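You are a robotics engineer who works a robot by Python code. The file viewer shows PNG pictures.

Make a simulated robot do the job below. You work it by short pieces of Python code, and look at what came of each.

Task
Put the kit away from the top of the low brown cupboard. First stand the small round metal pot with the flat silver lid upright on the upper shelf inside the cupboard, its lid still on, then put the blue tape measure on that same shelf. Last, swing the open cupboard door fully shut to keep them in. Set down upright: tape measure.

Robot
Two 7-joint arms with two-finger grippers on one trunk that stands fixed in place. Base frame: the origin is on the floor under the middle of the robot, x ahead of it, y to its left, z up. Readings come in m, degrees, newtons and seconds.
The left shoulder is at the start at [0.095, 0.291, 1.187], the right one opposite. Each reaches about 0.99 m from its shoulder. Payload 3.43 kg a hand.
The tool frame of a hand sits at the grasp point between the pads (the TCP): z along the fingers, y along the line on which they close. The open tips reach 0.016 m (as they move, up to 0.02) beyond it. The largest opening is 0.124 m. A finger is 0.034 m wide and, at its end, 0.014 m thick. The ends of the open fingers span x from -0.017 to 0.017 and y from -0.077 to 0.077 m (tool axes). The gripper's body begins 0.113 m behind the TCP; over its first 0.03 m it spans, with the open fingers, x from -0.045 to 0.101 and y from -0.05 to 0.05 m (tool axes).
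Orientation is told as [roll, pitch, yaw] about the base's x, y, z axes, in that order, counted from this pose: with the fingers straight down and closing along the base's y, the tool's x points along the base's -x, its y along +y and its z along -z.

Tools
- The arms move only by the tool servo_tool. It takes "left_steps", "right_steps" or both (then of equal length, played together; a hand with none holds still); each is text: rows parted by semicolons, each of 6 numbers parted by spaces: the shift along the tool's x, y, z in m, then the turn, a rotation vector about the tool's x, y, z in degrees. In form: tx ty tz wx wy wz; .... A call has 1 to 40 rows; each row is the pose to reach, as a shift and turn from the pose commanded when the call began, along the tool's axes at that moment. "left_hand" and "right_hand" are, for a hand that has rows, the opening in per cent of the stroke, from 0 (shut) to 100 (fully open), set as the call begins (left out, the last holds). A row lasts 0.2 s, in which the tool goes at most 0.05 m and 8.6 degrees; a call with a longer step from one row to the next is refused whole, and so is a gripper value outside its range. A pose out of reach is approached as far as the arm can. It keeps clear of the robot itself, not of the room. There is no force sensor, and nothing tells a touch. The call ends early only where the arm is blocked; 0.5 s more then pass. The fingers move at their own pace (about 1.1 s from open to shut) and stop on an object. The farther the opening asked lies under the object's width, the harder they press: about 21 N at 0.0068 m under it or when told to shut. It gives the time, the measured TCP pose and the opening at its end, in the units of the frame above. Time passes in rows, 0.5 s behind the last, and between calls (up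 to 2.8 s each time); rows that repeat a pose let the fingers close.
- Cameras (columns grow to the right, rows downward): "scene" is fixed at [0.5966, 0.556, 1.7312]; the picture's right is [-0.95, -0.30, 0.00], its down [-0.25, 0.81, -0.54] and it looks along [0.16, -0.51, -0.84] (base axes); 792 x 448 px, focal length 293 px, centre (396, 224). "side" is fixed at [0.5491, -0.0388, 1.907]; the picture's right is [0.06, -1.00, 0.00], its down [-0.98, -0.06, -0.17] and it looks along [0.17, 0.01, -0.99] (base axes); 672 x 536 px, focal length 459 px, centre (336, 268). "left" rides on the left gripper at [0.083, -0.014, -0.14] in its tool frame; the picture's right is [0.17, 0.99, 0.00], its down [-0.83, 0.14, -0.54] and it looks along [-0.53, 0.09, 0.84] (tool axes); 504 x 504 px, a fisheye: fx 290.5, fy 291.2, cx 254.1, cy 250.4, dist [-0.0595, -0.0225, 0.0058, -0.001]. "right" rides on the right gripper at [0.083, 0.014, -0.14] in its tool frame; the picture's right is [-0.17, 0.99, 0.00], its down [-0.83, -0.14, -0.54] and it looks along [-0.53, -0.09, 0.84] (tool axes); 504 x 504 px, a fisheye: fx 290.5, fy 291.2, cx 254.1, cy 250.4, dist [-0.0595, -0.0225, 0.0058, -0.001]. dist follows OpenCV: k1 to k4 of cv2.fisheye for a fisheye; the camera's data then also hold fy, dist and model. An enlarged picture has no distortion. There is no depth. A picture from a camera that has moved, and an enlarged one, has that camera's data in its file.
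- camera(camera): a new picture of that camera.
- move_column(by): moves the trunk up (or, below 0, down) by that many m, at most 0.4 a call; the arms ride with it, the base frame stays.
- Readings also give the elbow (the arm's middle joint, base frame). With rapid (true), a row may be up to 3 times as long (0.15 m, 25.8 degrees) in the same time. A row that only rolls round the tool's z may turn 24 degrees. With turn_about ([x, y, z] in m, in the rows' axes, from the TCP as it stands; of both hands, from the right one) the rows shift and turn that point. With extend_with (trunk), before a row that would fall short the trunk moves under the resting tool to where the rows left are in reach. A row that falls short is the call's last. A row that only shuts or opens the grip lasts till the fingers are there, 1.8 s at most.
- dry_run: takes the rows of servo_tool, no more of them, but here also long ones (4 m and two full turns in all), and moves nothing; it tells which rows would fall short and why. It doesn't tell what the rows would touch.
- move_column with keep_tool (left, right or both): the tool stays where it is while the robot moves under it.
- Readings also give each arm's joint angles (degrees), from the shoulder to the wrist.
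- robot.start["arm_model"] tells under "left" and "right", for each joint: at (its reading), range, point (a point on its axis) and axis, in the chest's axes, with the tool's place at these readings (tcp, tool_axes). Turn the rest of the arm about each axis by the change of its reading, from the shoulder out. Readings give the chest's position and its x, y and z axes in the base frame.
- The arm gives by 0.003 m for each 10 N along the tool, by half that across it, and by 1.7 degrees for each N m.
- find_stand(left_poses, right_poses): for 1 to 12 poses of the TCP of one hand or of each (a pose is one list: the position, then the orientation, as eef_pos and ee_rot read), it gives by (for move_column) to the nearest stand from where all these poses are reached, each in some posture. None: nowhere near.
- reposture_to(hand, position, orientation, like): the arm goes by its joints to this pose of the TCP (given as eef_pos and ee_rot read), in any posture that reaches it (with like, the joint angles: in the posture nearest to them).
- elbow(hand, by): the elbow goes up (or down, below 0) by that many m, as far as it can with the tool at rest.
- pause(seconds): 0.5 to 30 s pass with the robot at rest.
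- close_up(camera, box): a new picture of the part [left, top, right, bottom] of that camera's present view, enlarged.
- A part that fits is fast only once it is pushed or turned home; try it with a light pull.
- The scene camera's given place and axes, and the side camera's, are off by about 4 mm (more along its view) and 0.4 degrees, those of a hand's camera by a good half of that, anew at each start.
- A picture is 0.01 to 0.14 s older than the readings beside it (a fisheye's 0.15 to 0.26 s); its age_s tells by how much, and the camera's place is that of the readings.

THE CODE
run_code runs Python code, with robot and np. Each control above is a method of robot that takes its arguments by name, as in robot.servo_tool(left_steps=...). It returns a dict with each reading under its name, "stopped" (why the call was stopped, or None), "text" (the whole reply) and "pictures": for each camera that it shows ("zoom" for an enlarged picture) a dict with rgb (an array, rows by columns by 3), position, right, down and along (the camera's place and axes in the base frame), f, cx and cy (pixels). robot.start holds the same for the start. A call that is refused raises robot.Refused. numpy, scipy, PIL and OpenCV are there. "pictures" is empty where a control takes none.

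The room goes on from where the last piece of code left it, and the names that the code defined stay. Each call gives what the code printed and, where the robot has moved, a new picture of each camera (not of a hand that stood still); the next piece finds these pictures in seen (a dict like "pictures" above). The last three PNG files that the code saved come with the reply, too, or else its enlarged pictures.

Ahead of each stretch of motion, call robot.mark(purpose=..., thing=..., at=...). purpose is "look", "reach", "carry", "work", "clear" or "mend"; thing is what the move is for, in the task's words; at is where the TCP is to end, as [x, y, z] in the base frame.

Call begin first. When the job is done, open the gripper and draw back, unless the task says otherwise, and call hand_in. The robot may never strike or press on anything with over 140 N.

Request:
begin()

```text
The code runs in /workdir/runs/start0.
time_s: 0.0
left_eef_pos: [0.6152, 0.0969, 1.1611]
left_ee_rot: [0.0, 0.0, 0.1]
left_finger_gap: 0.124
left_joint angles: [169.0, 0.9, -121.0, 68.4, -83.6, 52.1, 147.5]
left_elbow: [0.3779, 0.2679, 1.4489]
right_eef_pos: [0.5065, -0.4098, 1.1788]
right_ee_rot: [0.1, -0.1, 0.0]
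right_finger_gap: 0.1239
right_joint angles: [16.4, 145.7, 30.5, 101.8, -76.4, 50.7, 132.8]
right_elbow: [0.2178, -0.491, 1.4919]
trunk travel left (down, up): [-0.339, 0.252]
chest position: [0.0792, 0.0003, 1.1981]
chest axes: [[0.8304, 0.0, -0.5571], [0.0, 1.0, 0.0], [0.5571, 0.0, 0.8304]]
at 0 s; pictures: scene, right, left, side
```

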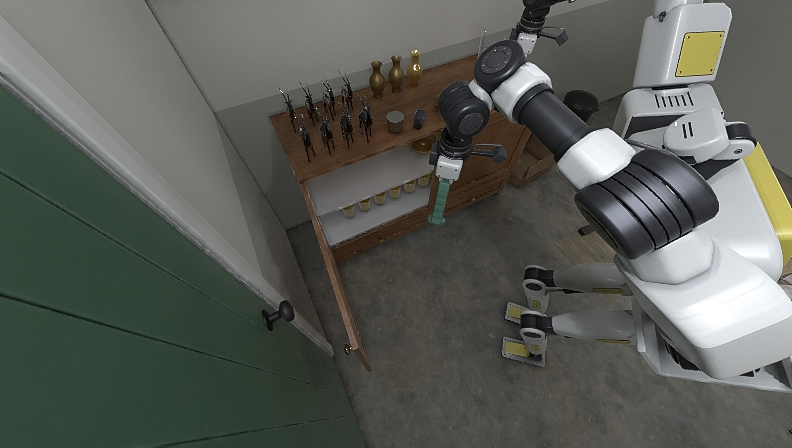

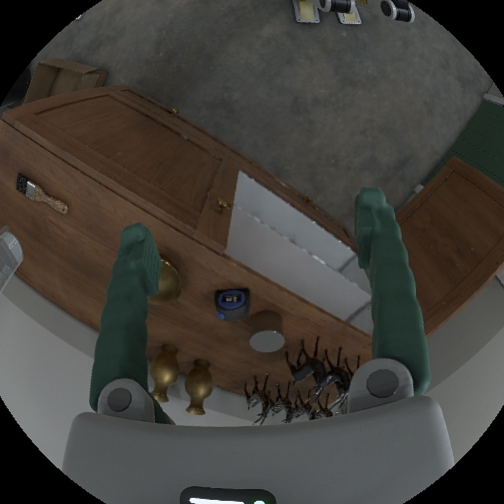

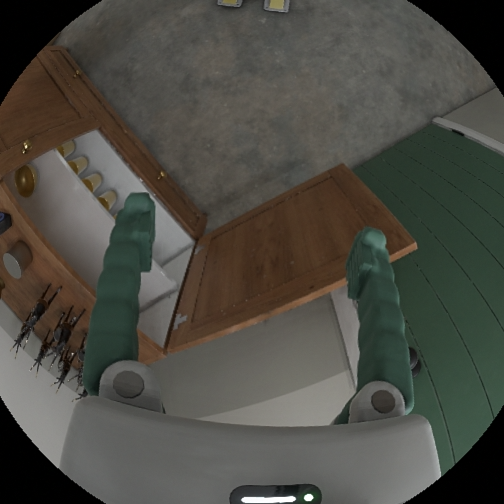

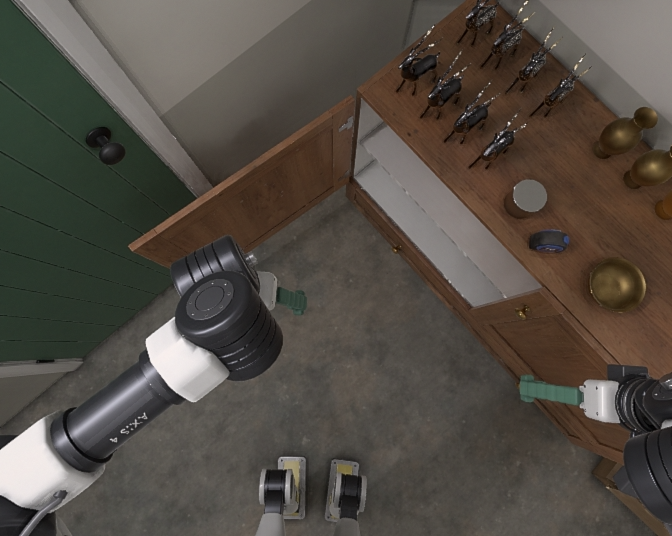

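```python
from PIL import Image
import cv2
print(robot.start.keys())
print(robot.start['arm_model'])
S=robot.start['pictures']
for k,v in S.items():
    print(k,{a:b for a,b in v.items() if a!='rgb'})
z1=robot.close_up(camera='side',box=[470,150,610,290])
z2=robot.close_up(camera='scene',box=[280,50,520,270])
z3=robot.close_up(camera='scene',box=[370,90,450,170])
```

```text
dict_keys(['stopped', 'text', 'time_s', 'left_eef_pos', 'left_ee_rot', 'left_finger_gap', 'left_joint angles', 'left_elbow', 'right_eef_pos', 'right_ee_rot', 'right_finger_gap', 'right_joint angles', 'right_elbow', 'trunk travel left (down, up)', 'chest position', 'chest axes', 'pictures', 'arm_model'])
{'left': {'at': [169.0, 0.87, -120.98, 68.39, -83.65, 52.12, 147.5], 'range': [[-66.0, 170.0], [-23.0, 147.0], [-147.0, 147.0], [2.0, 144.0], [-84.0, 84.0], [-115.0, 115.0], [-172.0, 172.0]], 'point': [[0.02, 0.2161, 0.0], [0.02, 0.291, 0.0], [0.042, 0.2927, 0.1133], [0.1097, 0.2693, 0.3749], [0.2585, 0.0623, 0.4828], [0.3303, 0.0963, 0.4717], [0.361, 0.0963, 0.426]], 'axis': [[0.0, -1.0, 0.0], [-0.9816, 0.0, 0.1908], [-0.1907, -0.0152, -0.9815], [0.8401, 0.5146, -0.1712], [0.0097, -0.3299, -0.944], [-0.446, 0.8435, -0.2993], [-0.5572, 0.0, 0.8304]], 'slides': [False, False, False, False, False, False, False], 'tcp': [0.4668, 0.0963, 0.2682], 'tool_axes': [[-0.8304, 0.0001, -0.5572], [0.0001, 1.0, 0.0], [0.5572, 0.0, -0.8304]]}, 'right': {'at': [16.36, 145.74, 30.53, 101.83, -76.39, 50.71, 132.76], 'range': [[-66.0, 170.0], [-23.0, 147.0], [-147.0, 147.0], [2.0, 144.0], [-84.0, 84.0], [-115.0, 115.0], [-172.0, 172.0]], 'point': [[0.02, -0.216, 0.0], [0.02, -0.291, 0.0], [-0.0069, -0.356, 0.0915], [-0.0456, -0.4941, 0.3217], [0.1658, -0.3643, 0.4445], [0.2292, -0.4099, 0.4259], [0.2598, -0.4099, 0.3802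]], 'axis': [[0.0, -1.0, 0.0], [-0.9595, 0.0, -0.2817], [-0.2328, -0.563, 0.793], [-0.6241, 0.7119, 0.3222], [-0.0749, -0.4649, 0.8822], [0.6092, 0.6791, 0.4096], [0.5579, 0.0001, -0.8299]], 'slides': [False, False, False, False, False, False, False], 'tcp': [0.3658, -0.4099, 0.2225], 'tool_axes': [[-0.8299, -0.0002, -0.5579], [-0.0003, 1.0, 0.0], [0.5579, 0.0001, -0.8299]]}}
scene {'position': array([0.5966, 0.556 , 1.7312]), 'right': array([-0.9546, -0.2979,  0.    ]), 'down': array([-0.2515,  0.8059, -0.5359]), 'along': array([ 0.1597, -0.5116, -0.8443]), 'f': 292.8, 'cx': 396.0, 'cy': 224.0, 'age_s': 0.083}
right {'position': array([ 0.4243, -0.3955,  1.3201]), 'right': array([ 0.1657,  0.9862, -0.0012]), 'down': array([ 0.8303, -0.1388,  0.5397]), 'along': array([ 0.5321, -0.0904, -0.8419]), 'f': 290.5, 'cx': 254.1, 'cy': 250.4, 'fy': 291.2, 'dist': array([-0.0595, -0.0225,  0.0058, -0.001 ]), 'model': 'fisheye', 'age_s': 0.24}
left {'position': array([0.5335, 0.0814, 1.3002]), 'right': array([-1.655e-01,  9.862e-01,  1.000e-04]), 'down': array([0.8302, 0.1393, 0.5399]), 'along': array([ 0.5324,  0.0895, -0.8417]), 'f': 290.5, 'cx': 254.1, 'cy': 250.4, 'fy': 291.2, 'dist': array([-0.0595, -0.0225,  0.0058, -0.001 ]), 'model': 'fisheye', 'age_s': 0.175}
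side {'position': array([ 0.5491, -0.0388,  1.907 ]), 'right': array([ 0.0643, -0.9979,  0.    ]), 'down': array([-0.984 , -0.0634, -0.1666]), 'along': array([ 0.1662,  0.0107, -0.986 ]), 'f': 459.4, 'cx': 336.0, 'cy': 268.0, 'age_s': 0.098}
at 0 s; pictures: 002_zoom.png, 003_zoom.png, 004_zoom.png
```

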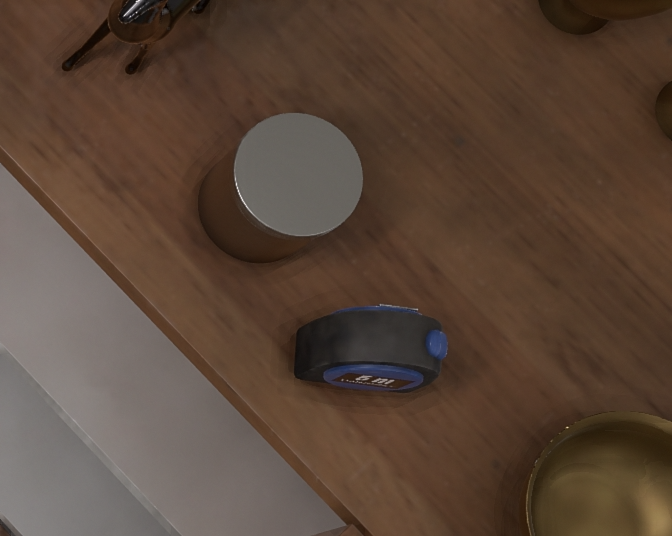

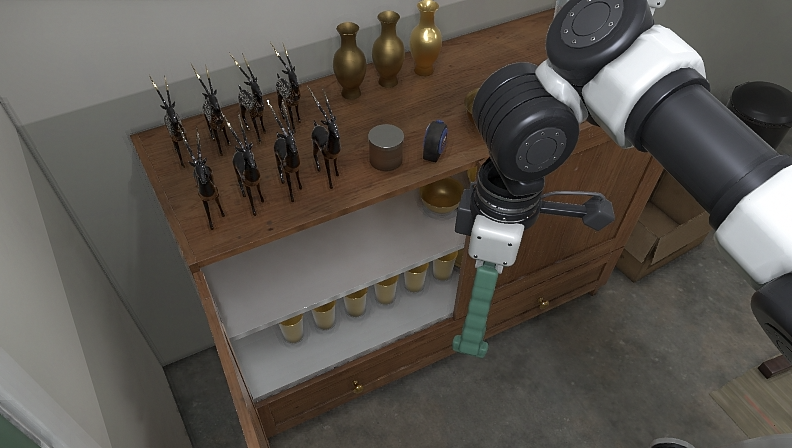

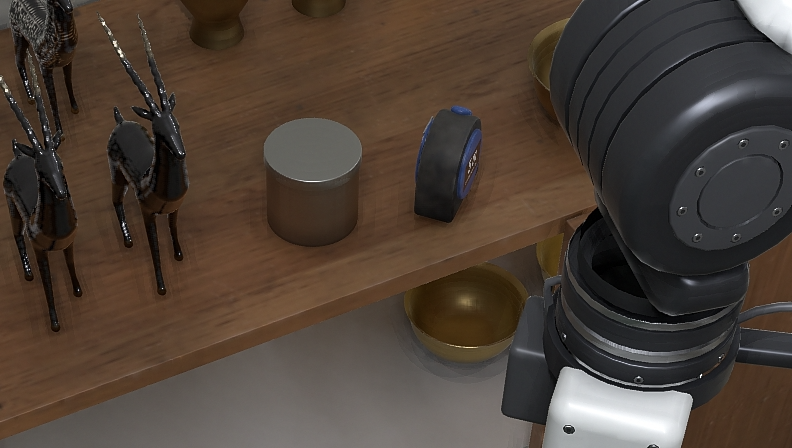

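```python
def cam(z): return z['pictures']['zoom']
Z={'side_obj':cam(z1),'scene_cup':cam(z2),'scene_obj':cam(z3)}
for k,v in Z.items(): print(k,{a:b for a,b in v.items() if a!='rgb'},v['rgb'].shape)
Z['side_cup']=cam(robot.close_up(camera='side',box=[320,60,600,340]))
Z['right_cup']=cam(robot.close_up(camera='right',box=[190,150,390,370]))
Z['left_cup']=cam(robot.close_up(camera='left',box=[0,110,230,380]))
```

```text
side_obj {'position': array([ 0.5491, -0.0388,  1.907 ]), 'right': array([ 0.0643, -0.9979,  0.    ]), 'down': array([-0.984 , -0.0634, -0.1666]), 'along': array([ 0.1662,  0.0107, -0.986 ]), 'f': 1758.8, 'cx': -445.0, 'cy': 451.8, 'age_s': 0.098} (536, 672, 3)
scene_cup {'position': array([0.5966, 0.556 , 1.7312]), 'right': array([-0.9546, -0.2979,  0.    ]), 'down': array([-0.2515,  0.8059, -0.5359]), 'along': array([ 0.1597, -0.5116, -0.8443]), 'f': 596.2, 'cx': 387.9, 'cy': 354.3, 'age_s': 0.083} (448, 792, 3)
scene_obj {'position': array([0.5966, 0.556 , 1.7312]), 'right': array([-0.9546, -0.2979,  0.    ]), 'down': array([-0.2515,  0.8059, -0.5359]), 'along': array([ 0.1597, -0.5116, -0.8443]), 'f': 1639.7, 'cx': 317.6, 'cy': 750.4, 'age_s': 0.083} (448, 792, 3)
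at 0 s; pictures: 005_zoom.png, 006_zoom.png, 007_zoom.png
```

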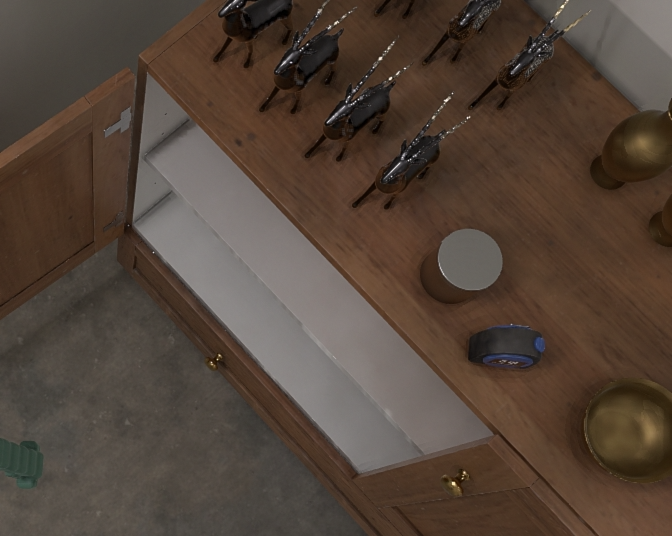

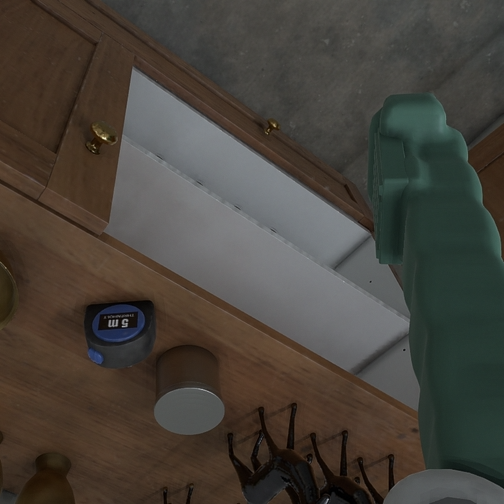

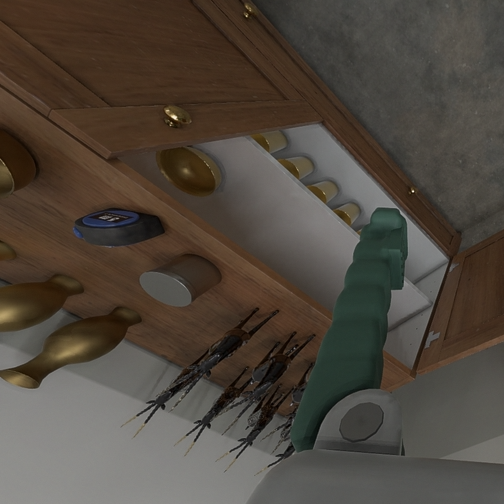

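```python
def ray(c,u,v):
    if c.get('model')=='fisheye':
        K=np.array([[c['f'],0,c['cx']],[0,c['fy'],c['cy']],[0,0,1]])
        x,y=cv2.fisheye.undistortPoints(np.array([[[u,v]]],float),K,np.array(c['dist'],float))[0,0]
    else:
        x=(u-c['cx'])/c['f']; y=(v-c['cy'])/c.get('fy',c['f'])
    d=x*np.array(c['right'])+y*np.array(c['down'])+np.array(c['along'])
    return np.array(c['position'],float),d/np.linalg.norm(d)
def tri(*obs):
    A=np.zeros((3,3));b=np.zeros(3);R=[]
    for c,u,v in obs:
        o,d=ray(c,u,v);M=np.eye(3)-np.outer(d,d);A+=M;b+=M@o;R.append((o,M))
    p=np.linalg.solve(A,b)
    return p.round(4),[round(float(np.linalg.norm(M@(p-o))),4) for o,M in R]
def onz(c,u,v,z):
    o,d=ray(c,u,v);return (o+d*(z-o[2])/d[2]).round(4)
def proj(c,p):
    q=np.array(p,float)-c['position'];x,y,z=q@c['right'],q@c['down'],q@c['along']
    if c.get('model')=='fisheye':
        r=np.hypot(x,y);th=np.arctan2(r,z);k=c['dist']
        td=th*(1+k[0]*th**2+k[1]*th**4+k[2]*th**6+k[3]*th**8)
        return np.array([c['cx']+c['f']*td*x/r,c['cy']+c['fy']*td*y/r])
    return np.array([c['cx']+c['f']*x/z,c['cy']+c.get('fy',c['f'])*y/z])
print('lid',tri((Z['side_obj'],299,174),(Z['scene_obj'],313,150),(Z['right_cup'],189,411),(Z['left_cup'],165,288)))
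print('lid',tri((Z['side_obj'],299,174),(Z['scene_obj'],313,150)))
print('knob drawer',tri((Z['side_cup'],214,361),(Z['scene_cup'],358,387),(Z['right_cup'],272,126),(Z['left_cup'],412,190)))
print('knob rightdoor',tri((Z['side_cup'],455,487),(Z['right_cup'],102,132),(Z['left_cup'],176,114)))
print('tape button',tri((Z['side_obj'],437,344),(Z['scene_obj'],461,110),(Z['right_cup'],94,356)))
print('top front left corner',tri((Z['side_cup'],139,55),(Z['scene_cup'],191,268)))
print('shelf front left',tri((Z['side_cup'],144,158),(Z['scene_cup'],229,338),(Z['left_cup'],431,302)))
print('bottom front left',tri((Z['side_cup'],134,225),(Z['scene_cup'],254,399),(Z['left_cup'],450,260)))
Z['side_door']=cam(robot.close_up(camera='side',box=[110,70,390,300]))
Z['scene_door']=cam(robot.close_up(camera='scene',box=[270,165,430,385]))
Z['left_door']=cam(robot.close_up(camera='left',box=[150,130,430,380]))
```

```text
lid (array([ 0.9116, -0.4498,  0.9205]), [0.0042, 0.0032, 0.001, 0.0019])
lid (array([ 0.9117, -0.4523,  0.9193]), [0.0034, 0.0034])
knob drawer (array([ 0.934 , -0.2434,  0.1816]), [0.0045, 0.0065, 0.004, 0.0034])
knob rightdoor (array([ 0.6639, -0.5067,  0.7258]), [0.0063, 0.0014, 0.0057])
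tape button (array([ 0.8147, -0.5297,  0.9214]), [0.0042, 0.0042, 0.0002])
top front left corner (array([ 1.1821, -0.0507,  0.8533]), [0.0001, 0.0001])
shelf front left (array([ 1.1742, -0.072 ,  0.5763]), [0.0045, 0.0079, 0.0039])
bottom front left (array([ 1.1638, -0.0604,  0.3063]), [0.0088, 0.005, 0.0086])
at 0 s; pictures: 008_zoom.png, 009_zoom.png, 010_zoom.png
```

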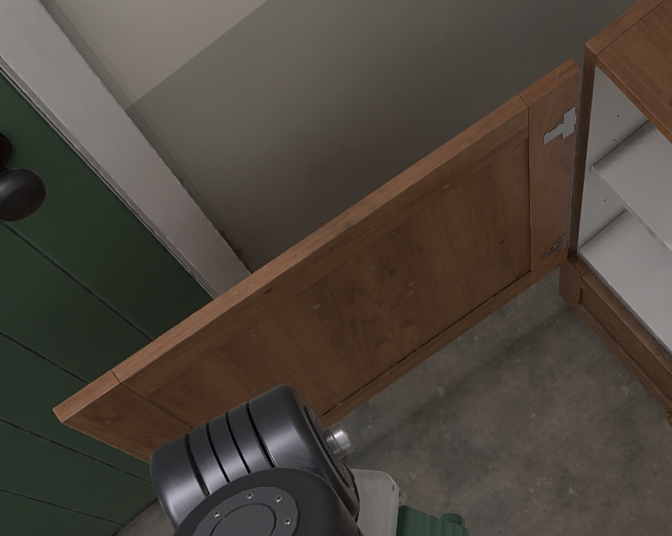

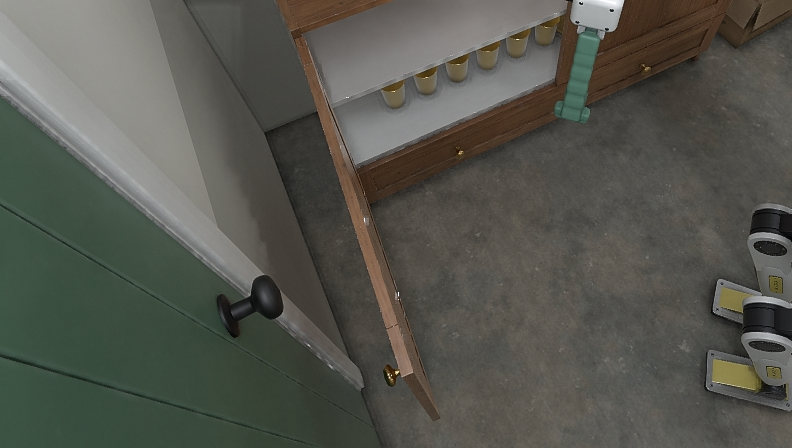

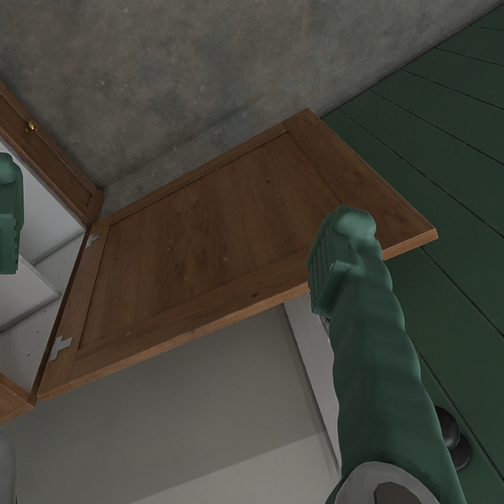

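```python
Z['right_obj']=cam(robot.close_up(camera='right',box=[205,275,295,365]))
Z['left_obj']=cam(robot.close_up(camera='left',box=[0,195,85,285]))
Z['scene_shelf']=cam(robot.close_up(camera='scene',box=[290,140,450,250]))
```

```text
at 0 s; pictures: 011_zoom.png, 012_zoom.png, 013_zoom.png
```

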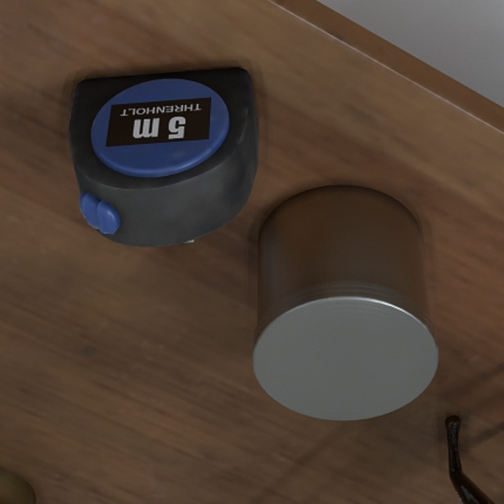

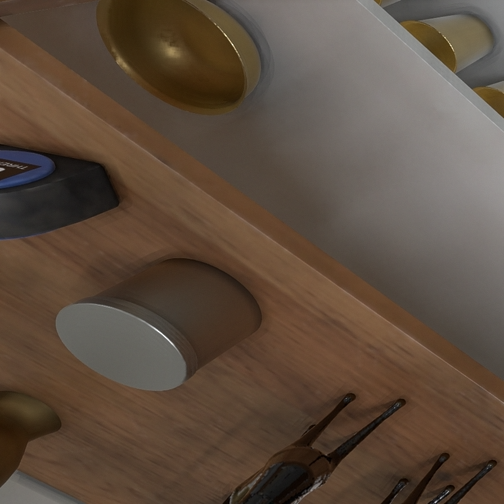

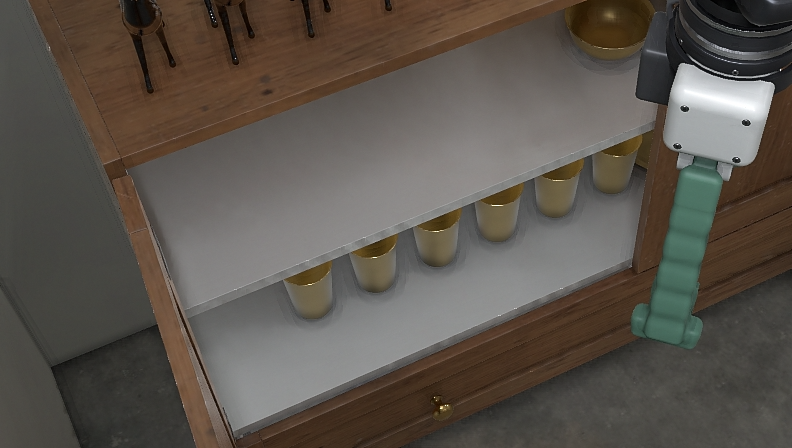

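```python
def plane(c,a,b):
    o,d1=ray(c,*a);_,d2=ray(c,*b);n=np.cross(d1,d2);n/=np.linalg.norm(n);return n,n@o
from scipy.optimize import least_squares
def hline(*obs):
    # horizontal line: params ang, offset, z
    def res(p):
        t=np.array([np.cos(p[0]),np.sin(p[0]),0]);m=np.array([-t[1],t[0],0]);P=m*p[1]+[0,0,p[2]]
        r=[]
        for c,a,b in obs:
            for uv in(a,b):
                o,d=ray(c,*uv);n=np.cross(t,d);n/=np.linalg.norm(n);r.append(n@(o-P))
        return r
    s=least_squares(res,[np.radians(42),-0.8,0.7]);return np.degrees(s.x[0]).round(2),s.x[1:].round(4),np.round(s.fun,4)
print('top upper',hline((Z['right_obj'],(275,2),(504,132)),(Z['left_obj'],(0,50),(504,403)),(Z['side_obj'],(0,148),(368,536)),(Z['scene_obj'],(0,420),(590,208))))
print('top lower',hline((Z['right_obj'],(320,0),(504,105)),(Z['left_obj'],(15,27),(504,372)),(Z['side_obj'],(0,162),(345,524)),(Z['scene_obj'],(0,441),(558,231))))
print('shelf upper',hline((Z['right_cup'],(122,141),(408,319)),(Z['left_cup'],(251,138),(431,300)),(Z['side_cup'],(146,155),(425,452)),(Z['scene_shelf'],(186,309),(655,122))))
print('bottom upper',hline((Z['right_cup'],(134,68),(372,234)),(Z['left_cup'],(322,124),(449,259)),(Z['side_cup'],(135,224),(360,471)),(Z['scene_shelf'],(235,431),(634,259))))
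print('lid',tri((Z['side_obj'],299,174),(Z['scene_obj'],313,150),(Z['right_obj'],345,358),(Z['left_obj'],121,346)))
for k,uv in [('side_obj',[(235,175),(363,175),(299,113),(299,236)]),('scene_obj',[(264,152),(362,150),(313,118),(313,182)]),('right_obj',[(253,358),(438,358),(345,296),(345,420)])]:
    P=np.array([onz(Z[k],*a,0.92) for a in uv]);print(k,P.mean(0),np.linalg.norm(P[0]-P[1]),np.linalg.norm(P[2]-P[3]))
print('antelope foot',tri((Z['side_obj'],67,68),(Z['scene_obj'],162,293),(Z['left_obj'],401,402)))
print('antelope foot',tri((Z['side_obj'],130,72),(Z['scene_obj'],179,258),(Z['left_obj'],350,396),(Z['right_obj'],452,419)))
```

```text
top upper (np.float64(44.6), array([-0.8622,  0.8656]), array([-0.001 , -0.0003,  0.0009,  0.0025,  0.0009,  0.0011, -0.0021,
       -0.0017]))
top lower (np.float64(45.13), array([-0.8686,  0.8431]), array([ 0.0003,  0.0004,  0.0017,  0.0051, -0.0001,  0.0017, -0.0035,
       -0.0055]))
shelf upper (np.float64(45.13), array([-0.8845,  0.5707]), array([-0.0018,  0.0048,  0.006 ,  0.0066, -0.0026,  0.0005, -0.009 ,
       -0.0044]))
bottom upper (np.float64(44.61), array([-0.8609,  0.3054]), array([-0.0003,  0.0027,  0.0074,  0.005 , -0.0031, -0.0012, -0.0048,
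       -0.0057]))
lid (array([ 0.9119, -0.4498,  0.9203]), [0.0045, 0.003, 0.0008, 0.0025])
side_obj [ 0.907475 -0.45165   0.92    ] 0.07485405800622968 0.07510166442895928
scene_obj [ 0.915025 -0.452425  0.92    ] 0.07482472853275177 0.07546363362574054
right_obj [ 0.9125 -0.449   0.92  ] 0.0750317266228094 0.07574536289437125
antelope foot (array([ 0.9948, -0.3296,  0.8611]), [0.0057, 0.0028, 0.0035])
antelope foot (array([ 1.0092, -0.3891,  0.8521]), [0.0197, 0.0069, 0.0096, 0.0325])
at 0 s; pictures: none, as the robot has not moved
```

```python
from scipy.spatial.transform import Rotation as Rot, Slerp
R0=np.diag([-1.,1,-1])
def R_of(rpy): return Rot.from_euler('xyz',rpy,degrees=True).as_matrix()@R0
def rpy_of(R): return Rot.from_matrix(R@R0).as_euler('xyz',degrees=True)
def Rhp(h,p,up=True):
    h,p=np.radians([h,p]);z=np.array([np.cos(p)*np.cos(h),np.cos(p)*np.sin(h),-np.sin(p)]);x=np.array([np.sin(p)*np.cos(h),np.sin(p)*np.sin(h),np.cos(p)])
    if not up:x=-x
    return np.column_stack([x,np.cross(z,x),z])
T=np.array([1,1,0])/2**.5;M=np.array([-1,1,0])/2**.5
def cb(a,d,z): return a*T-(0.865+d)*M+np.array([0,0,z])
def tocb(p): p=np.array(p);return np.array([p@T,-(p@M)-0.865,p[2]]).round(4)
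def pose(p,R): return [float(x) for x in list(p)+list(rpy_of(R))]
print('door top free inner',tri((Z['side_door'],62,422),(Z['scene_door'],413,372),(Z['left_door'],434,228)))
print('door top free outer',tri((Z['side_door'],53,410),(Z['scene_door'],402,377),(Z['left_door'],438,238)))
print('door top hinge outer',tri((Z['side_door'],571,59),(Z['scene_door'],294,39),(Z['left_door'],38,400)))
print('door bottom free inner',tri((Z['scene_door'],440,417),(Z['left_door'],306,108)))
p,_=tri((Z['side_cup'],493,434),(Z['right_cup'],103,232),(Z['left_cup'],111,157));print('right door top-left inner',p,_,tocb(p))
p,_=tri((Z['side_cup'],504,441),(Z['right_cup'],104,221),(Z['left_cup'],109,152));print('right door top-left outer',p,_,tocb(p))
p,_=tri((Z['scene_obj'],466,305),(Z['left_obj'],178,43));print('bowl in',p,_,tocb(p))
for uv in [(78,79),(244,68)]:print('tape base',onz(Z['right_obj'],*uv,0.86))
for uv in [(415,212),(449,222)]:print('tape base',onz(Z['scene_obj'],*uv,0.86))
for uv in [(118,204),(105,165)]:print('tape base',onz(Z['left_obj'],*uv,0.86))
for name,P in [('pot',[0.912,-0.45,0.888]),('shelf',cb(0.42,0.12,0.6))]:
  for h,p in [(-45,25),(-30,25),(-20,30),(-45,40)]:
    print(name,h,p,robot.find_stand(right_poses=[pose(P,Rhp(h,p))])['text'])
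for h,p in [(-90,30),(-90,45),(-90,60),(0,30)]:
    print('tape',h,p,robot.find_stand(right_poses=[pose([0.82,-0.5,0.895],Rhp(h,p))])['text'])
```

```text
door top free inner (array([0.738 , 0.4478, 0.8598]), [0.0029, 0.0021, 0.0009])
door top free outer (array([0.7495, 0.4581, 0.8617]), [0.0033, 0.0022, 0.0011])
door top hinge outer (array([ 1.1664, -0.0377,  0.8568]), [0.0048, 0.0047, 0.0031])
door bottom free inner (array([0.7432, 0.4456, 0.2924]), [0.0011, 0.0011])
right door top-left inner [ 0.7173 -0.5052  0.8502] [0.0035, 0.0008, 0.0029] [ 1.500e-01 -6.000e-04  8.502e-01]
right door top-left outer [ 0.7092 -0.5092  0.8484] [0.0108, 0.0075, 0.0053] [ 0.1414 -0.0035  0.8484]
bowl in [ 0.828  -0.681   0.5839] [0.0046, 0.0046] [0.1039 0.202  0.5839]
tape base [ 0.7991 -0.5398  0.86  ]
tape base [ 0.8045 -0.4725  0.86  ]
tape base [ 0.8385 -0.4789  0.86  ]
tape base [ 0.8097 -0.4755  0.86  ]
tape base [ 0.8381 -0.4725  0.86  ]
tape base [ 0.8079 -0.4669  0.86  ]
pot -45 25 by: -0.3
pot -30 25 by: -0.2
pot -20 30 by: -0.2
pot -45 40 by: -0.3
shelf -45 25 by: -0.3
shelf -30 25 by: -0.3
shelf -20 30 by: -0.3
shelf -45 40 by: -0.3
tape -90 30 by: -0.2
tape -90 45 by: -0.1
tape -90 60 by: -0.2
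tape 0 30 by: 0.0
at 0 s; pictures: scene, side
```

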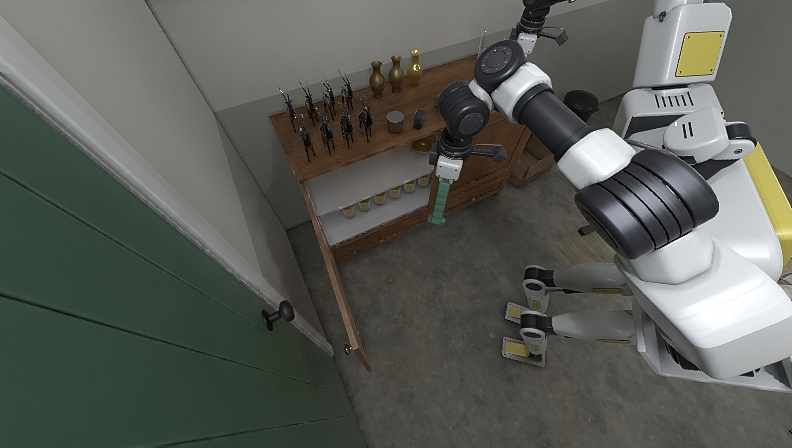

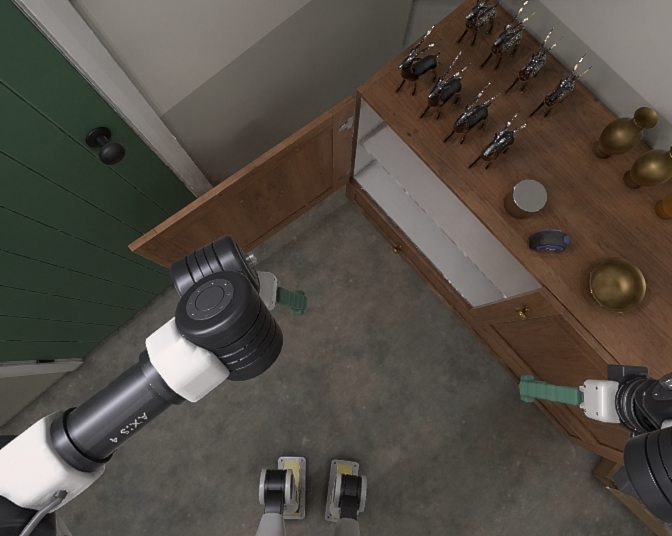

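```python
H=np.array([1.165,-0.05,0])
def doorpt(ang,r,z,off=0):
    a=np.radians(ang);e=np.array([np.cos(a),np.sin(a),0]);n=np.array([np.sin(a),-np.cos(a),0]) # n: outer normal
    return H+r*e+off*n+[0,0,z]
print(np.degrees(np.arctan2(0.4581+0.0377,0.7495-1.1664)),doorpt(130,0.6,0.8,0.02),doorpt(225,0.6,0.8,0.02))
rp=[pose([0.912,-0.45,0.888],Rhp(-30,25)),pose(cb(0.45,0.12,0.6),Rhp(-30,25)),pose([0.82,-0.5,0.895],Rhp(-90,35)),pose(cb(0.30,0.12,0.6),Rhp(-45,35))]
print(robot.find_stand(right_poses=rp)['text'])
for up in (True,False):
  for a,d in [(0.3,0.12),(0.45,0.12),(0.45,0.17),(0.55,0.12)]:
    print(up,a,d,[robot.find_stand(right_poses=[pose(cb(a,d,0.6),Rhp(h,p,up))])['text'] for h,p in [(-45,25),(-20,25),(-45,45)]])
for ang in (130,160,190,210,225):
    P=doorpt(ang,0.58,0.8,0.02)
    print(ang,P.round(3),[robot.find_stand(left_poses=[pose(P,Rhp(h,p,False))])['text'] for h,p in [(0,90),(0,60),(-45,45)]],[robot.find_stand(right_poses=[pose(P,Rhp(h,p,False))])['text'] for h,p in [(0,90),(0,60),(45,45)]])
```

```text
130.05924592376448 [0.79464832 0.42248242 0.8       ] [ 0.7265938  -0.46012193  0.8       ]
by: None
True 0.3 0.12 ['by: -0.3', 'by: -0.3', 'by: -0.3']
True 0.45 0.12 ['by: None', 'by: -0.3', 'by: None']
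True 0.45 0.17 ['by: None', 'by: -0.3', 'by: None']
True 0.55 0.12 ['by: None', 'by: None', 'by: None']
False 0.3 0.12 ['by: -0.3', 'by: -0.3', 'by: -0.3']
False 0.45 0.12 ['by: None', 'by: -0.3', 'by: None']
False 0.45 0.17 ['by: None', 'by: -0.3', 'by: None']
False 0.55 0.12 ['by: None', 'by: None', 'by: None']
130 [0.808 0.407 0.8  ] ['by: -0.2', 'by: -0.1', 'by: -0.2'] ['by: None', 'by: None', 'by: None']
160 [0.627 0.167 0.8  ] ['by: 0.0', 'by: 0.0', 'by: 0.0'] ['by: None', 'by: None', 'by: 0.0']
190 [ 0.59  -0.131  0.8  ] ['by: None', 'by: 0.0', 'by: 0.0'] ['by: 0.0', 'by: 0.0', 'by: 0.0']
210 [ 0.653 -0.323  0.8  ] ['by: None', 'by: None', 'by: None'] ['by: 0.0', 'by: 0.0', 'by: 0.0']
225 [ 0.741 -0.446  0.8  ] ['by: None', 'by: None', 'by: None'] ['by: -0.2', 'by: 0.0', 'by: -0.1']
at 0 s; pictures: scene, side
```

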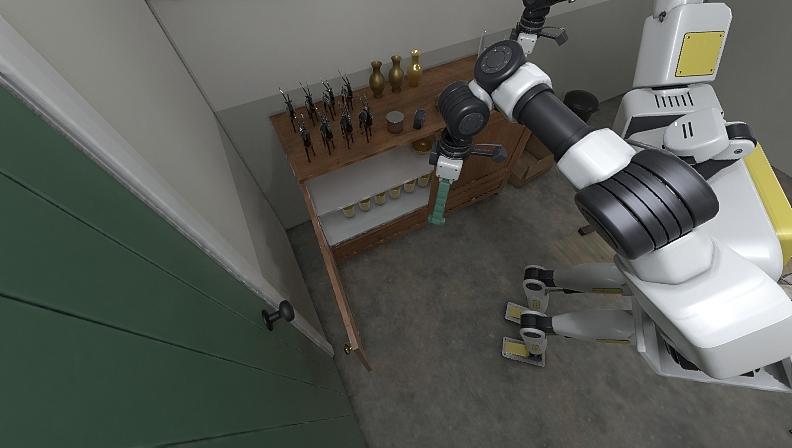

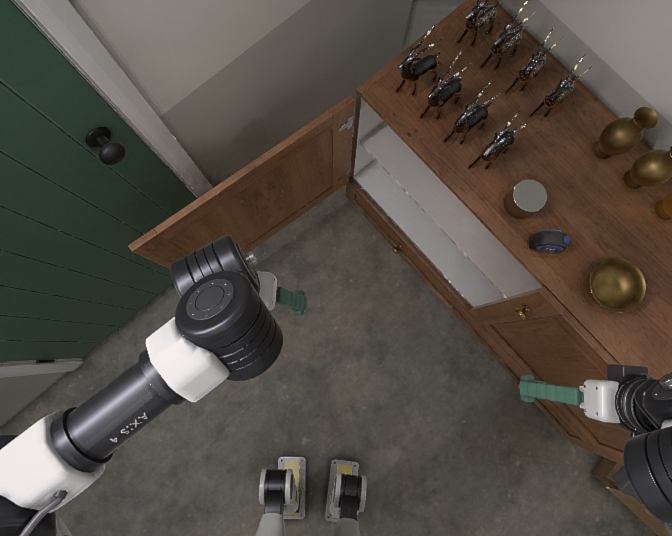

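```python
sh=pose(cb(0.42,0.12,0.6),Rhp(-22,25))
print(robot.find_stand(right_poses=[sh,pose([0.912,-0.45,0.888],Rhp(-25,25))])['text'])
for up in (True,False):
  for h,p in [(-90,25),(-90,35),(-90,45),(-90,55),(-80,35)]:
    print(up,h,p,robot.find_stand(right_poses=[sh,pose([0.82,-0.505,0.895],Rhp(h,p,up))])['text'],robot.find_stand(right_poses=[sh,pose([0.82,-0.505,0.895],Rhp(h,p,up)),pose(cb(0.29,0.11,0.605),Rhp(-40,p,up))])['text'])
```

```text
by: -0.3
True -90 25 by: -0.2 by: -0.2
True -90 35 by: -0.2 by: -0.2
True -90 45 by: None by: None
True -90 55 by: -0.3 by: -0.3
True -80 35 by: None by: None
False -90 25 by: None by: None
False -90 35 by: None by: None
False -90 45 by: None by: None
False -90 55 by: -0.3 by: -0.3
False -80 35 by: None by: None
at 0 s; pictures: scene, side
```

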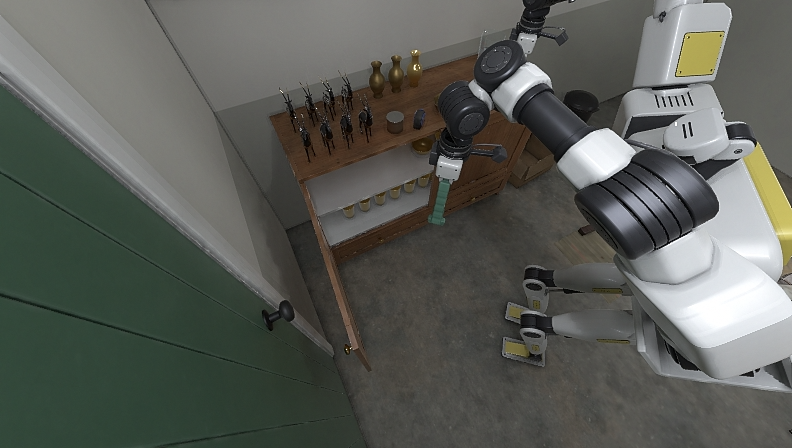

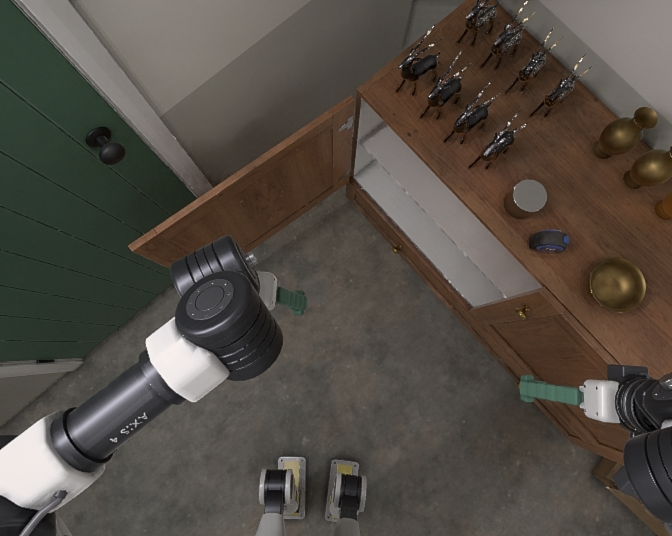

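```python
robot.mark(purpose='reach',thing='small round metal pot',at=[0.5065,-0.41,0.93])
r=robot.move_column(by=-0.25);print(r['text'])
```

```text
time_s: 3.6
left_eef_pos: [0.6633, 0.0962, 0.7959]
left_ee_rot: [0.1, 11.4, 0.1]
left_finger_gap: 0.124
left_joint angles: [169.7, 1.3, -120.2, 69.3, -83.8, 51.4, 148.2]
left_elbow: [0.4925, 0.272, 1.1253]
right_eef_pos: [0.5063, -0.4113, 0.9311]
right_ee_rot: [0.0, 0.1, 0.1]
right_finger_gap: 0.1239
right_joint angles: [38.2, 141.0, 31.1, 112.5, -80.2, 52.2, 135.8]
right_elbow: [0.2332, -0.52, 1.2283]
trunk travel left (down, up): [-0.089, 0.502]
chest position: [0.1488, -0.0003, 0.9396]
chest axes: [[0.6939, 0.0001, -0.7201], [0.0, 1.0, 0.0002], [0.7201, -0.0001, 0.6939]]
the left hand was carried 0.049 m aside
at 4 s; pictures: scene, right, left, side
```

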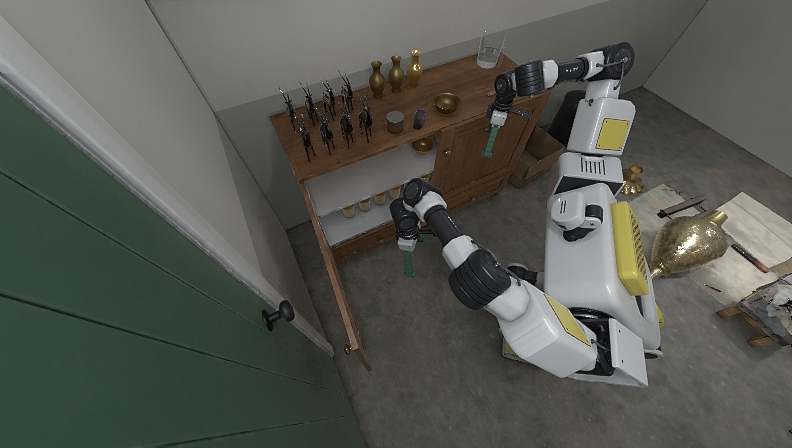

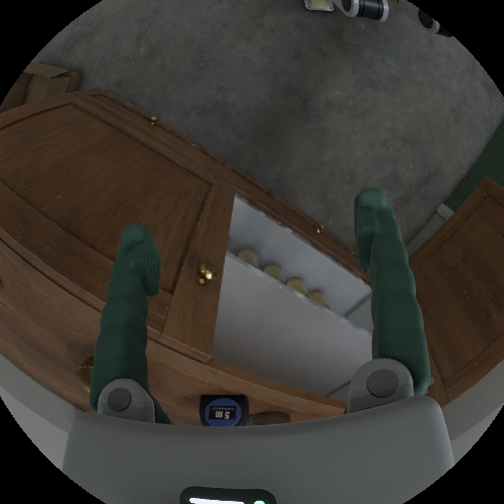

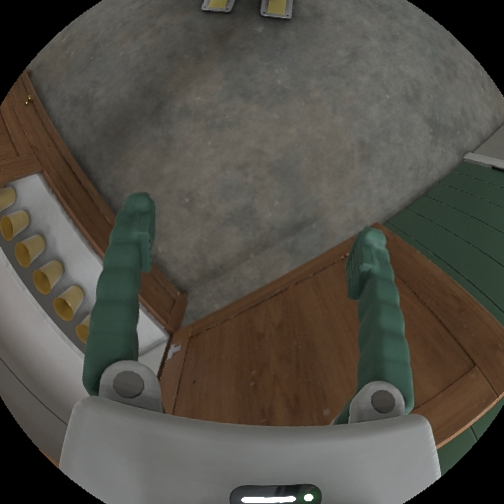

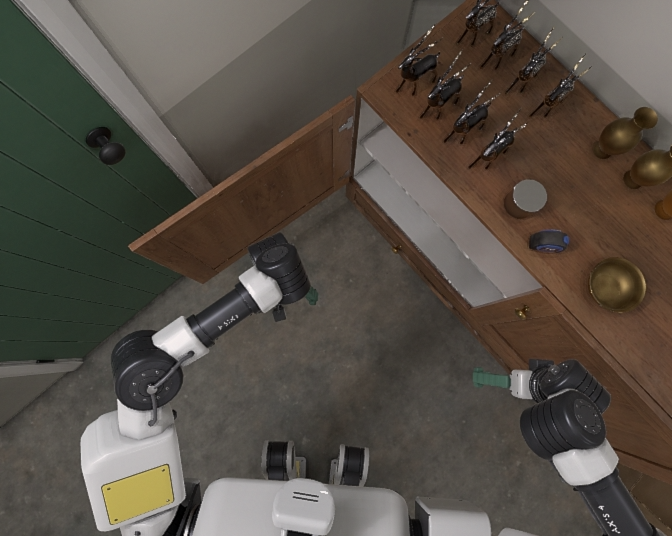

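```python
AM=robot.start['arm_model']
def chest(r): return np.array(r['chest position']),np.array(r['chest axes']).T
CP,CA=chest(r)
def fk(side,q,full=False):
    m=AM[side];Rm=np.eye(3);t=np.zeros(3);pts=[];axs=[]
    for i in range(7):
        p=np.array(m['point'][i]);a=np.array(m['axis'][i]);a=a/np.linalg.norm(a)
        pts.append(CP+CA@(Rm@p+t));axs.append(CA@Rm@a)
        Ri=Rot.from_rotvec(a*np.radians(q[i]-m['at'][i])).as_matrix()
        t=Rm@(p-Ri@p)+t;Rm=Rm@Ri
    P=CP+CA@(Rm@np.array(m['tcp'])+t);Rt=CA@Rm@np.array(m['tool_axes']).T
    return (P,Rt,np.array(pts),np.array(axs)) if full else (P,Rt)
for s in('left','right'):
    P,Rt,pts,_=fk(s,r[s+'_joint angles'],True);print(P.round(4),rpy_of(Rt).round(1),pts.round(3))
def ik(side,P,Rt,q0,w=0.002,it=60):
    rg=np.array(AM[side]['range']);q=np.clip(np.array(q0,float),rg[:,0]+1,rg[:,1]-1)
    for _ in range(it):
        p,R_,pts,ax=fk(side,q,True)
        e=np.r_[P-p,0.3*Rot.from_matrix(Rt@R_.T).as_rotvec()]
        if np.linalg.norm(e)<2e-4:break
        J=np.vstack([np.cross(ax,p-pts).T,0.3*ax.T])
        for _k in range(3):
            dq=J.T@np.linalg.solve(J@J.T+w**2*25*np.eye(6),e)
            bad=((q+np.degrees(dq)<rg[:,0]+1)&(q<=rg[:,0]+1.01))|((q+np.degrees(dq)>rg[:,1]-1)&(q>=rg[:,1]-1.01))
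            if not bad.any():break
            J[:,bad]=0
        dq=np.degrees(dq);dq*=min(1,15/np.abs(dq).max())
        q=np.clip(q+dq,rg[:,0]+1,rg[:,1]-1)
    return q,np.linalg.norm(e)
Z['right2_tape']=cam(robot.close_up(camera='right',box=[190,360,280,450]))
Z['right2_cup']=cam(robot.close_up(camera='right',box=[190,190,390,420]))
Z['scene2']=cam(robot.close_up(camera='scene',box=[370,90,480,175]))
```

```text
[0.6648 0.096  0.7957] [ 0.2 11.4  0. ] [[0.163 0.216 0.925]
 [0.163 0.291 0.925]
 [0.259 0.293 0.989]
 [0.492 0.272 1.125]
 [0.671 0.062 1.095]
 [0.713 0.095 1.036]
 [0.702 0.095 0.982]]
[ 0.5069 -0.4104  0.9301] [ 0.   0.1 -0.1] [[ 0.163 -0.216  0.925]
 [ 0.163 -0.291  0.925]
 [ 0.175 -0.364  1.014]
 [ 0.232 -0.521  1.228]
 [ 0.462 -0.366  1.224]
 [ 0.507 -0.41   1.175]
 [ 0.507 -0.41   1.12 ]]
at 4 s; pictures: 107_zoom.png, 108_zoom.png, 109_zoom.png
```

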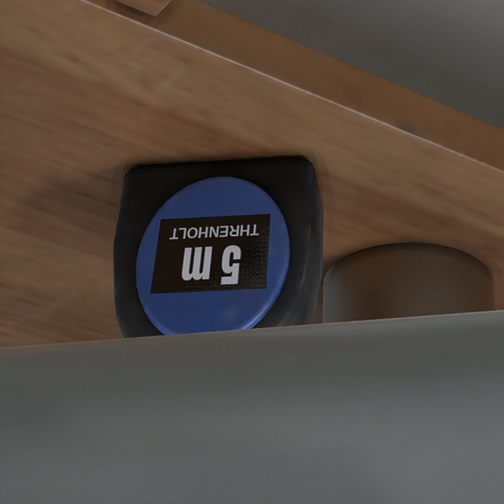

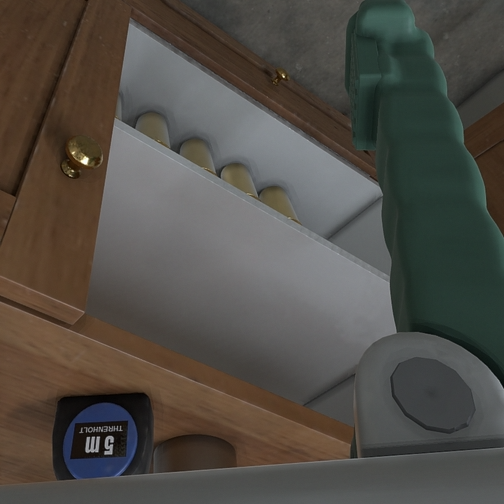

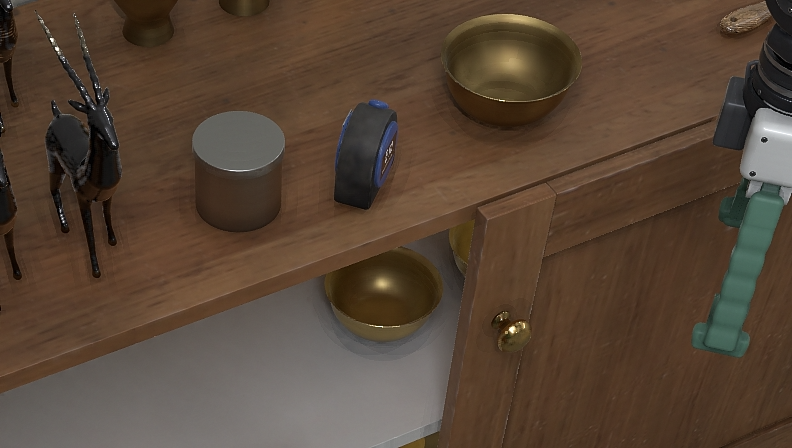

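```python
print('tape base R',tri((Z['right_obj'],78,79),(Z['right2_tape'],130,165)))
print('tape base L',tri((Z['right_obj'],243,68),(Z['right2_tape'],305,156),(Z['scene2'],364,210)))
print('label corner',tri((Z['right_obj'],110,105),(Z['right2_tape'],159,219),(Z['side_obj'],413,383)))
print('label corner',tri((Z['right_obj'],211,97),(Z['right2_tape'],271,214)))
print('top upper',hline((Z['right_obj'],(275,2),(504,132)),(Z['right2_tape'],(75,0),(504,172)),(Z['left_obj'],(0,50),(504,403)),(Z['side_obj'],(0,148),(368,536)),(Z['scene_obj'],(0,420),(590,208))))
print('top lower',hline((Z['right2_tape'],(205,3),(504,128)),(Z['right_obj'],(320,0),(504,105)),(Z['left_obj'],(15,27),(504,372)),(Z['side_obj'],(0,162),(345,524)),(Z['scene_obj'],(0,441),(558,231))))
print('shelf upper',hline((Z['right2_cup'],(114,125),(389,283)),(Z['right_cup'],(122,143),(408,321)),(Z['left_cup'],(251,138),(431,300)),(Z['side_cup'],(146,155),(425,452)),(Z['scene_shelf'],(186,309),(655,122))))
print('knob rightdoor',tri((Z['side_cup'],455,487),(Z['right_cup'],102,132),(Z['left_cup'],176,114),(Z['right2_cup'],84,152),(Z['scene2'],513,335)))
print('rightdoor corner outer',tri((Z['right_cup'],104,222),(Z['right2_cup'],85,314),(Z['scene2'],487,219)))
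print('rightdoor corner inner',tri((Z['right_cup'],101,233),(Z['right2_cup'],74,324),(Z['scene2'],477,207)))
rng=np.random.default_rng(0)
def sols(side,P,Rt,n=25):
    rg=np.array(AM[side]['range']);out=[]
    for i in range(n):
        q,e=ik(side,np.array(P),Rt,rng.uniform(rg[:,0],rg[:,1]))
        if e<1e-3:out.append((q.round(0),fk(side,q,True)[2][3].round(2)))
    return sorted(out,key=lambda x:x[1][2])
for name,P,Rt in [('pot',[0.912,-0.45,0.888],Rhp(-55,25)),('shelfpot',cb(0.42,0.12,0.6),Rhp(-25,25)),('tape',[0.82,-0.505,0.895],Rhp(-94,35)),('shelftape',cb(0.29,0.11,0.605),Rhp(-45,35))]:
    print(name);[print('  ',*s) for s in sols('right',P,Rt)]
```

```text
tape base R (array([ 0.8004, -0.5406,  0.8582]), [0.0002, 0.0002])
tape base L (array([ 0.8105, -0.4752,  0.8558]), [0.0025, 0.0005, 0.0028])
label corner (array([ 0.7952, -0.5268,  0.8834]), [0.0034, 0.0031, 0.0063])
label corner (array([ 0.7995, -0.4846,  0.8808]), [0.0003, 0.0003])
top upper (np.float64(44.55), array([-0.863 ,  0.8638]), array([-0.0011, -0.0004,  0.0001,  0.0018,  0.0001,  0.0019,  0.0013,
        0.0012, -0.0024, -0.0023]))
top lower (np.float64(45.1), array([-0.869 ,  0.8422]), array([ 0.0002,  0.0008,  0.0003,  0.0004,  0.0013,  0.0048,  0.0001,
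        0.0018, -0.0036, -0.0058]))
shelf upper (np.float64(45.09), array([-0.8867,  0.5676]), array([ 0.0007, -0.0006, -0.0033,  0.0032,  0.0059,  0.0069, -0.001 ,
        0.0016, -0.0087, -0.0045]))
knob rightdoor (array([ 0.6659, -0.5068,  0.7255]), [0.0081, 0.0023, 0.0038, 0.0015, 0.0058])
rightdoor corner outer (array([ 0.7093, -0.5002,  0.8527]), [0.0037, 0.0021, 0.0024])
rightdoor corner inner (array([ 0.7198, -0.5085,  0.8541]), [0.0033, 0.0006, 0.0037])
pot
code10:28: RuntimeWarning: divide by zero encountered in scalar divide
  dq=np.degrees(dq);dq*=min(1,15/np.abs(dq).max())
   [ 121.   26.  -43.   73.  -29. -103.  -90.] [ 0.51 -0.44  0.85]
   [120. -16.  13.  59.  80. -21. 131.] [ 0.53 -0.19  0.85]
   [ 121.   24.  -40.   72.  -39. -104.  -83.] [ 0.52 -0.43  0.85]
   [122. -21.  25.  61.  74. -11. 126.] [ 0.52 -0.17  0.86]
   [ 130.   24.  -78.   64.   68. -106. -163.] [ 0.53 -0.42  0.89]
   [ 131.   22.  -80.   60.   77. -107. -171.] [ 0.53 -0.41  0.9 ]
   [ 131.   22.  -80.   60.   77. -107. -171.] [ 0.53 -0.41  0.9 ]
   [ 131.   22.  -80.   61.   76. -107. -170.] [ 0.53 -0.41  0.9 ]
   [ 164.   12. -131.   58.  -81.  -23.    5.] [ 0.51 -0.35  1.08]
   [ 168.    7. -145.   61.  -75.  -13.   11.] [ 0.5  -0.32  1.1 ]
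shelfpot
   [ 89.  -3.   0.  59.  31. -34. 171.] [ 0.45 -0.27  0.67]
   [ 89.  -3.   0.  59.  31. -34. 171.] [ 0.45 -0.27  0.67]
   [ 89.  -3.   0.  59.  31. -34. 171.] [ 0.45 -0.27  0.67]
   [ 89.  -3.   0.  59.  31. -34. 171.] [ 0.45 -0.27  0.67]
   [ 94. -16.  28.  60.  28. -24. 145.] [ 0.46 -0.2   0.69]
   [ 94. -16.  30.  60.  27. -23. 143.] [ 0.46 -0.2   0.7 ]
   [ 96. -19.  36.  60.  26. -21. 138.] [ 0.46 -0.19  0.71]
   [116.  31. -86.  62. -12. -53. -76.] [ 0.49 -0.46  0.81]
   [ 133.   25. -120.   60.  -27.  -44.  -37.] [ 0.52 -0.43  0.89]
   [ 137.   21. -132.   59.  -30.  -40.  -25.] [ 0.53 -0.4   0.91]
   [139. -19. 142.  62. -13. -12.  56.] [ 0.53 -0.19  0.92]
   [ 141.   15. -146.   59.  -31.  -35.  -11.] [ 0.54 -0.37  0.93]
   [ 141.   15. -146.   59.  -31.  -34.  -10.] [ 0.54 -0.37  0.93]
tape
   [139.  -2. 104.   3. -79. 111.  10.] [ 0.55 -0.31  0.94]
   [155. -10. 103.  29.  74.  69. 147.] [ 0.53 -0.26  1.04]
   [155.  -9. 103.  28.  75.  70. 148.] [ 0.53 -0.26  1.04]
   [162. -19. 137.  55. -24.  67.  66.] [ 0.51 -0.18  1.07]
   [162. -20. 134.  56. -16.  68.  72.] [ 0.5  -0.18  1.07]
   [162. -21. 130.  57.  -7.  68.  78.] [ 0.5  -0.18  1.07]
shelftape
   [ 88.   8. -16.  68.  62. -59. 171.] [ 0.44 -0.33  0.66]
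   [ 88.   6. -13.  68.  62. -56. 168.] [ 0.44 -0.32  0.66]
   [  89.   18.  -31.   70.   55.  -70. -170.] [ 0.44 -0.39  0.67]
   [  89.   19.  -33.   71.   53.  -71. -167.] [ 0.43 -0.4   0.67]
   [  89.   21.  -35.   72.   50.  -73. -162.] [ 0.43 -0.41  0.68]
   [  89.   20.  -35.   71.   51.  -73. -163.] [ 0.43 -0.41  0.68]
   [  92.   30.  -44.   76.   18.  -80. -125.] [ 0.42 -0.47  0.7 ]
   [  92.   30.  -43.   76.   21.  -79. -127.] [ 0.42 -0.47  0.7 ]
   [  92.   31.  -44.   77.   17.  -80. -124.] [ 0.42 -0.47  0.7 ]
   [ 95.  34. -46.  77.  -7. -80. -99.] [ 0.43 -0.49  0.72]
   [109.  37. -62.  72. -50. -73. -52.] [ 0.46 -0.5   0.79]
   [-65. 143. 109.  70. -56. -68. -40.] [ 0.47 -0.5   0.82]
   [-58. 144.  98.  69. -60. -63. -30.] [ 0.48 -0.49  0.85]
   [-50. 146.  82.  68. -62. -54. -18.] [ 0.5  -0.48  0.88]
   [-50. 146.  82.  68. -62. -54. -18.] [ 0.5  -0.48  0.88]
   [129.  34. -96.  68. -62. -55. -19.] [ 0.5  -0.48  0.88]
   [-50. 146.  82.  68. -62. -54. -18.] [ 0.5  -0.48  0.88]
   [-50. 146.  82.  68. -62. -54. -18.] [ 0.5  -0.48  0.88]
   [148. -19. 146.  77. -11.  -1.  63.] [ 0.53 -0.19  0.97]
   [148. -18. 146.  77. -11.  -1.  63.] [ 0.53 -0.19  0.98]
   [148. -18. 146.  77. -11.  -1.  63.] [ 0.53 -0.19  0.98]
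at 4 s; pictures: none, as the robot has not moved
```

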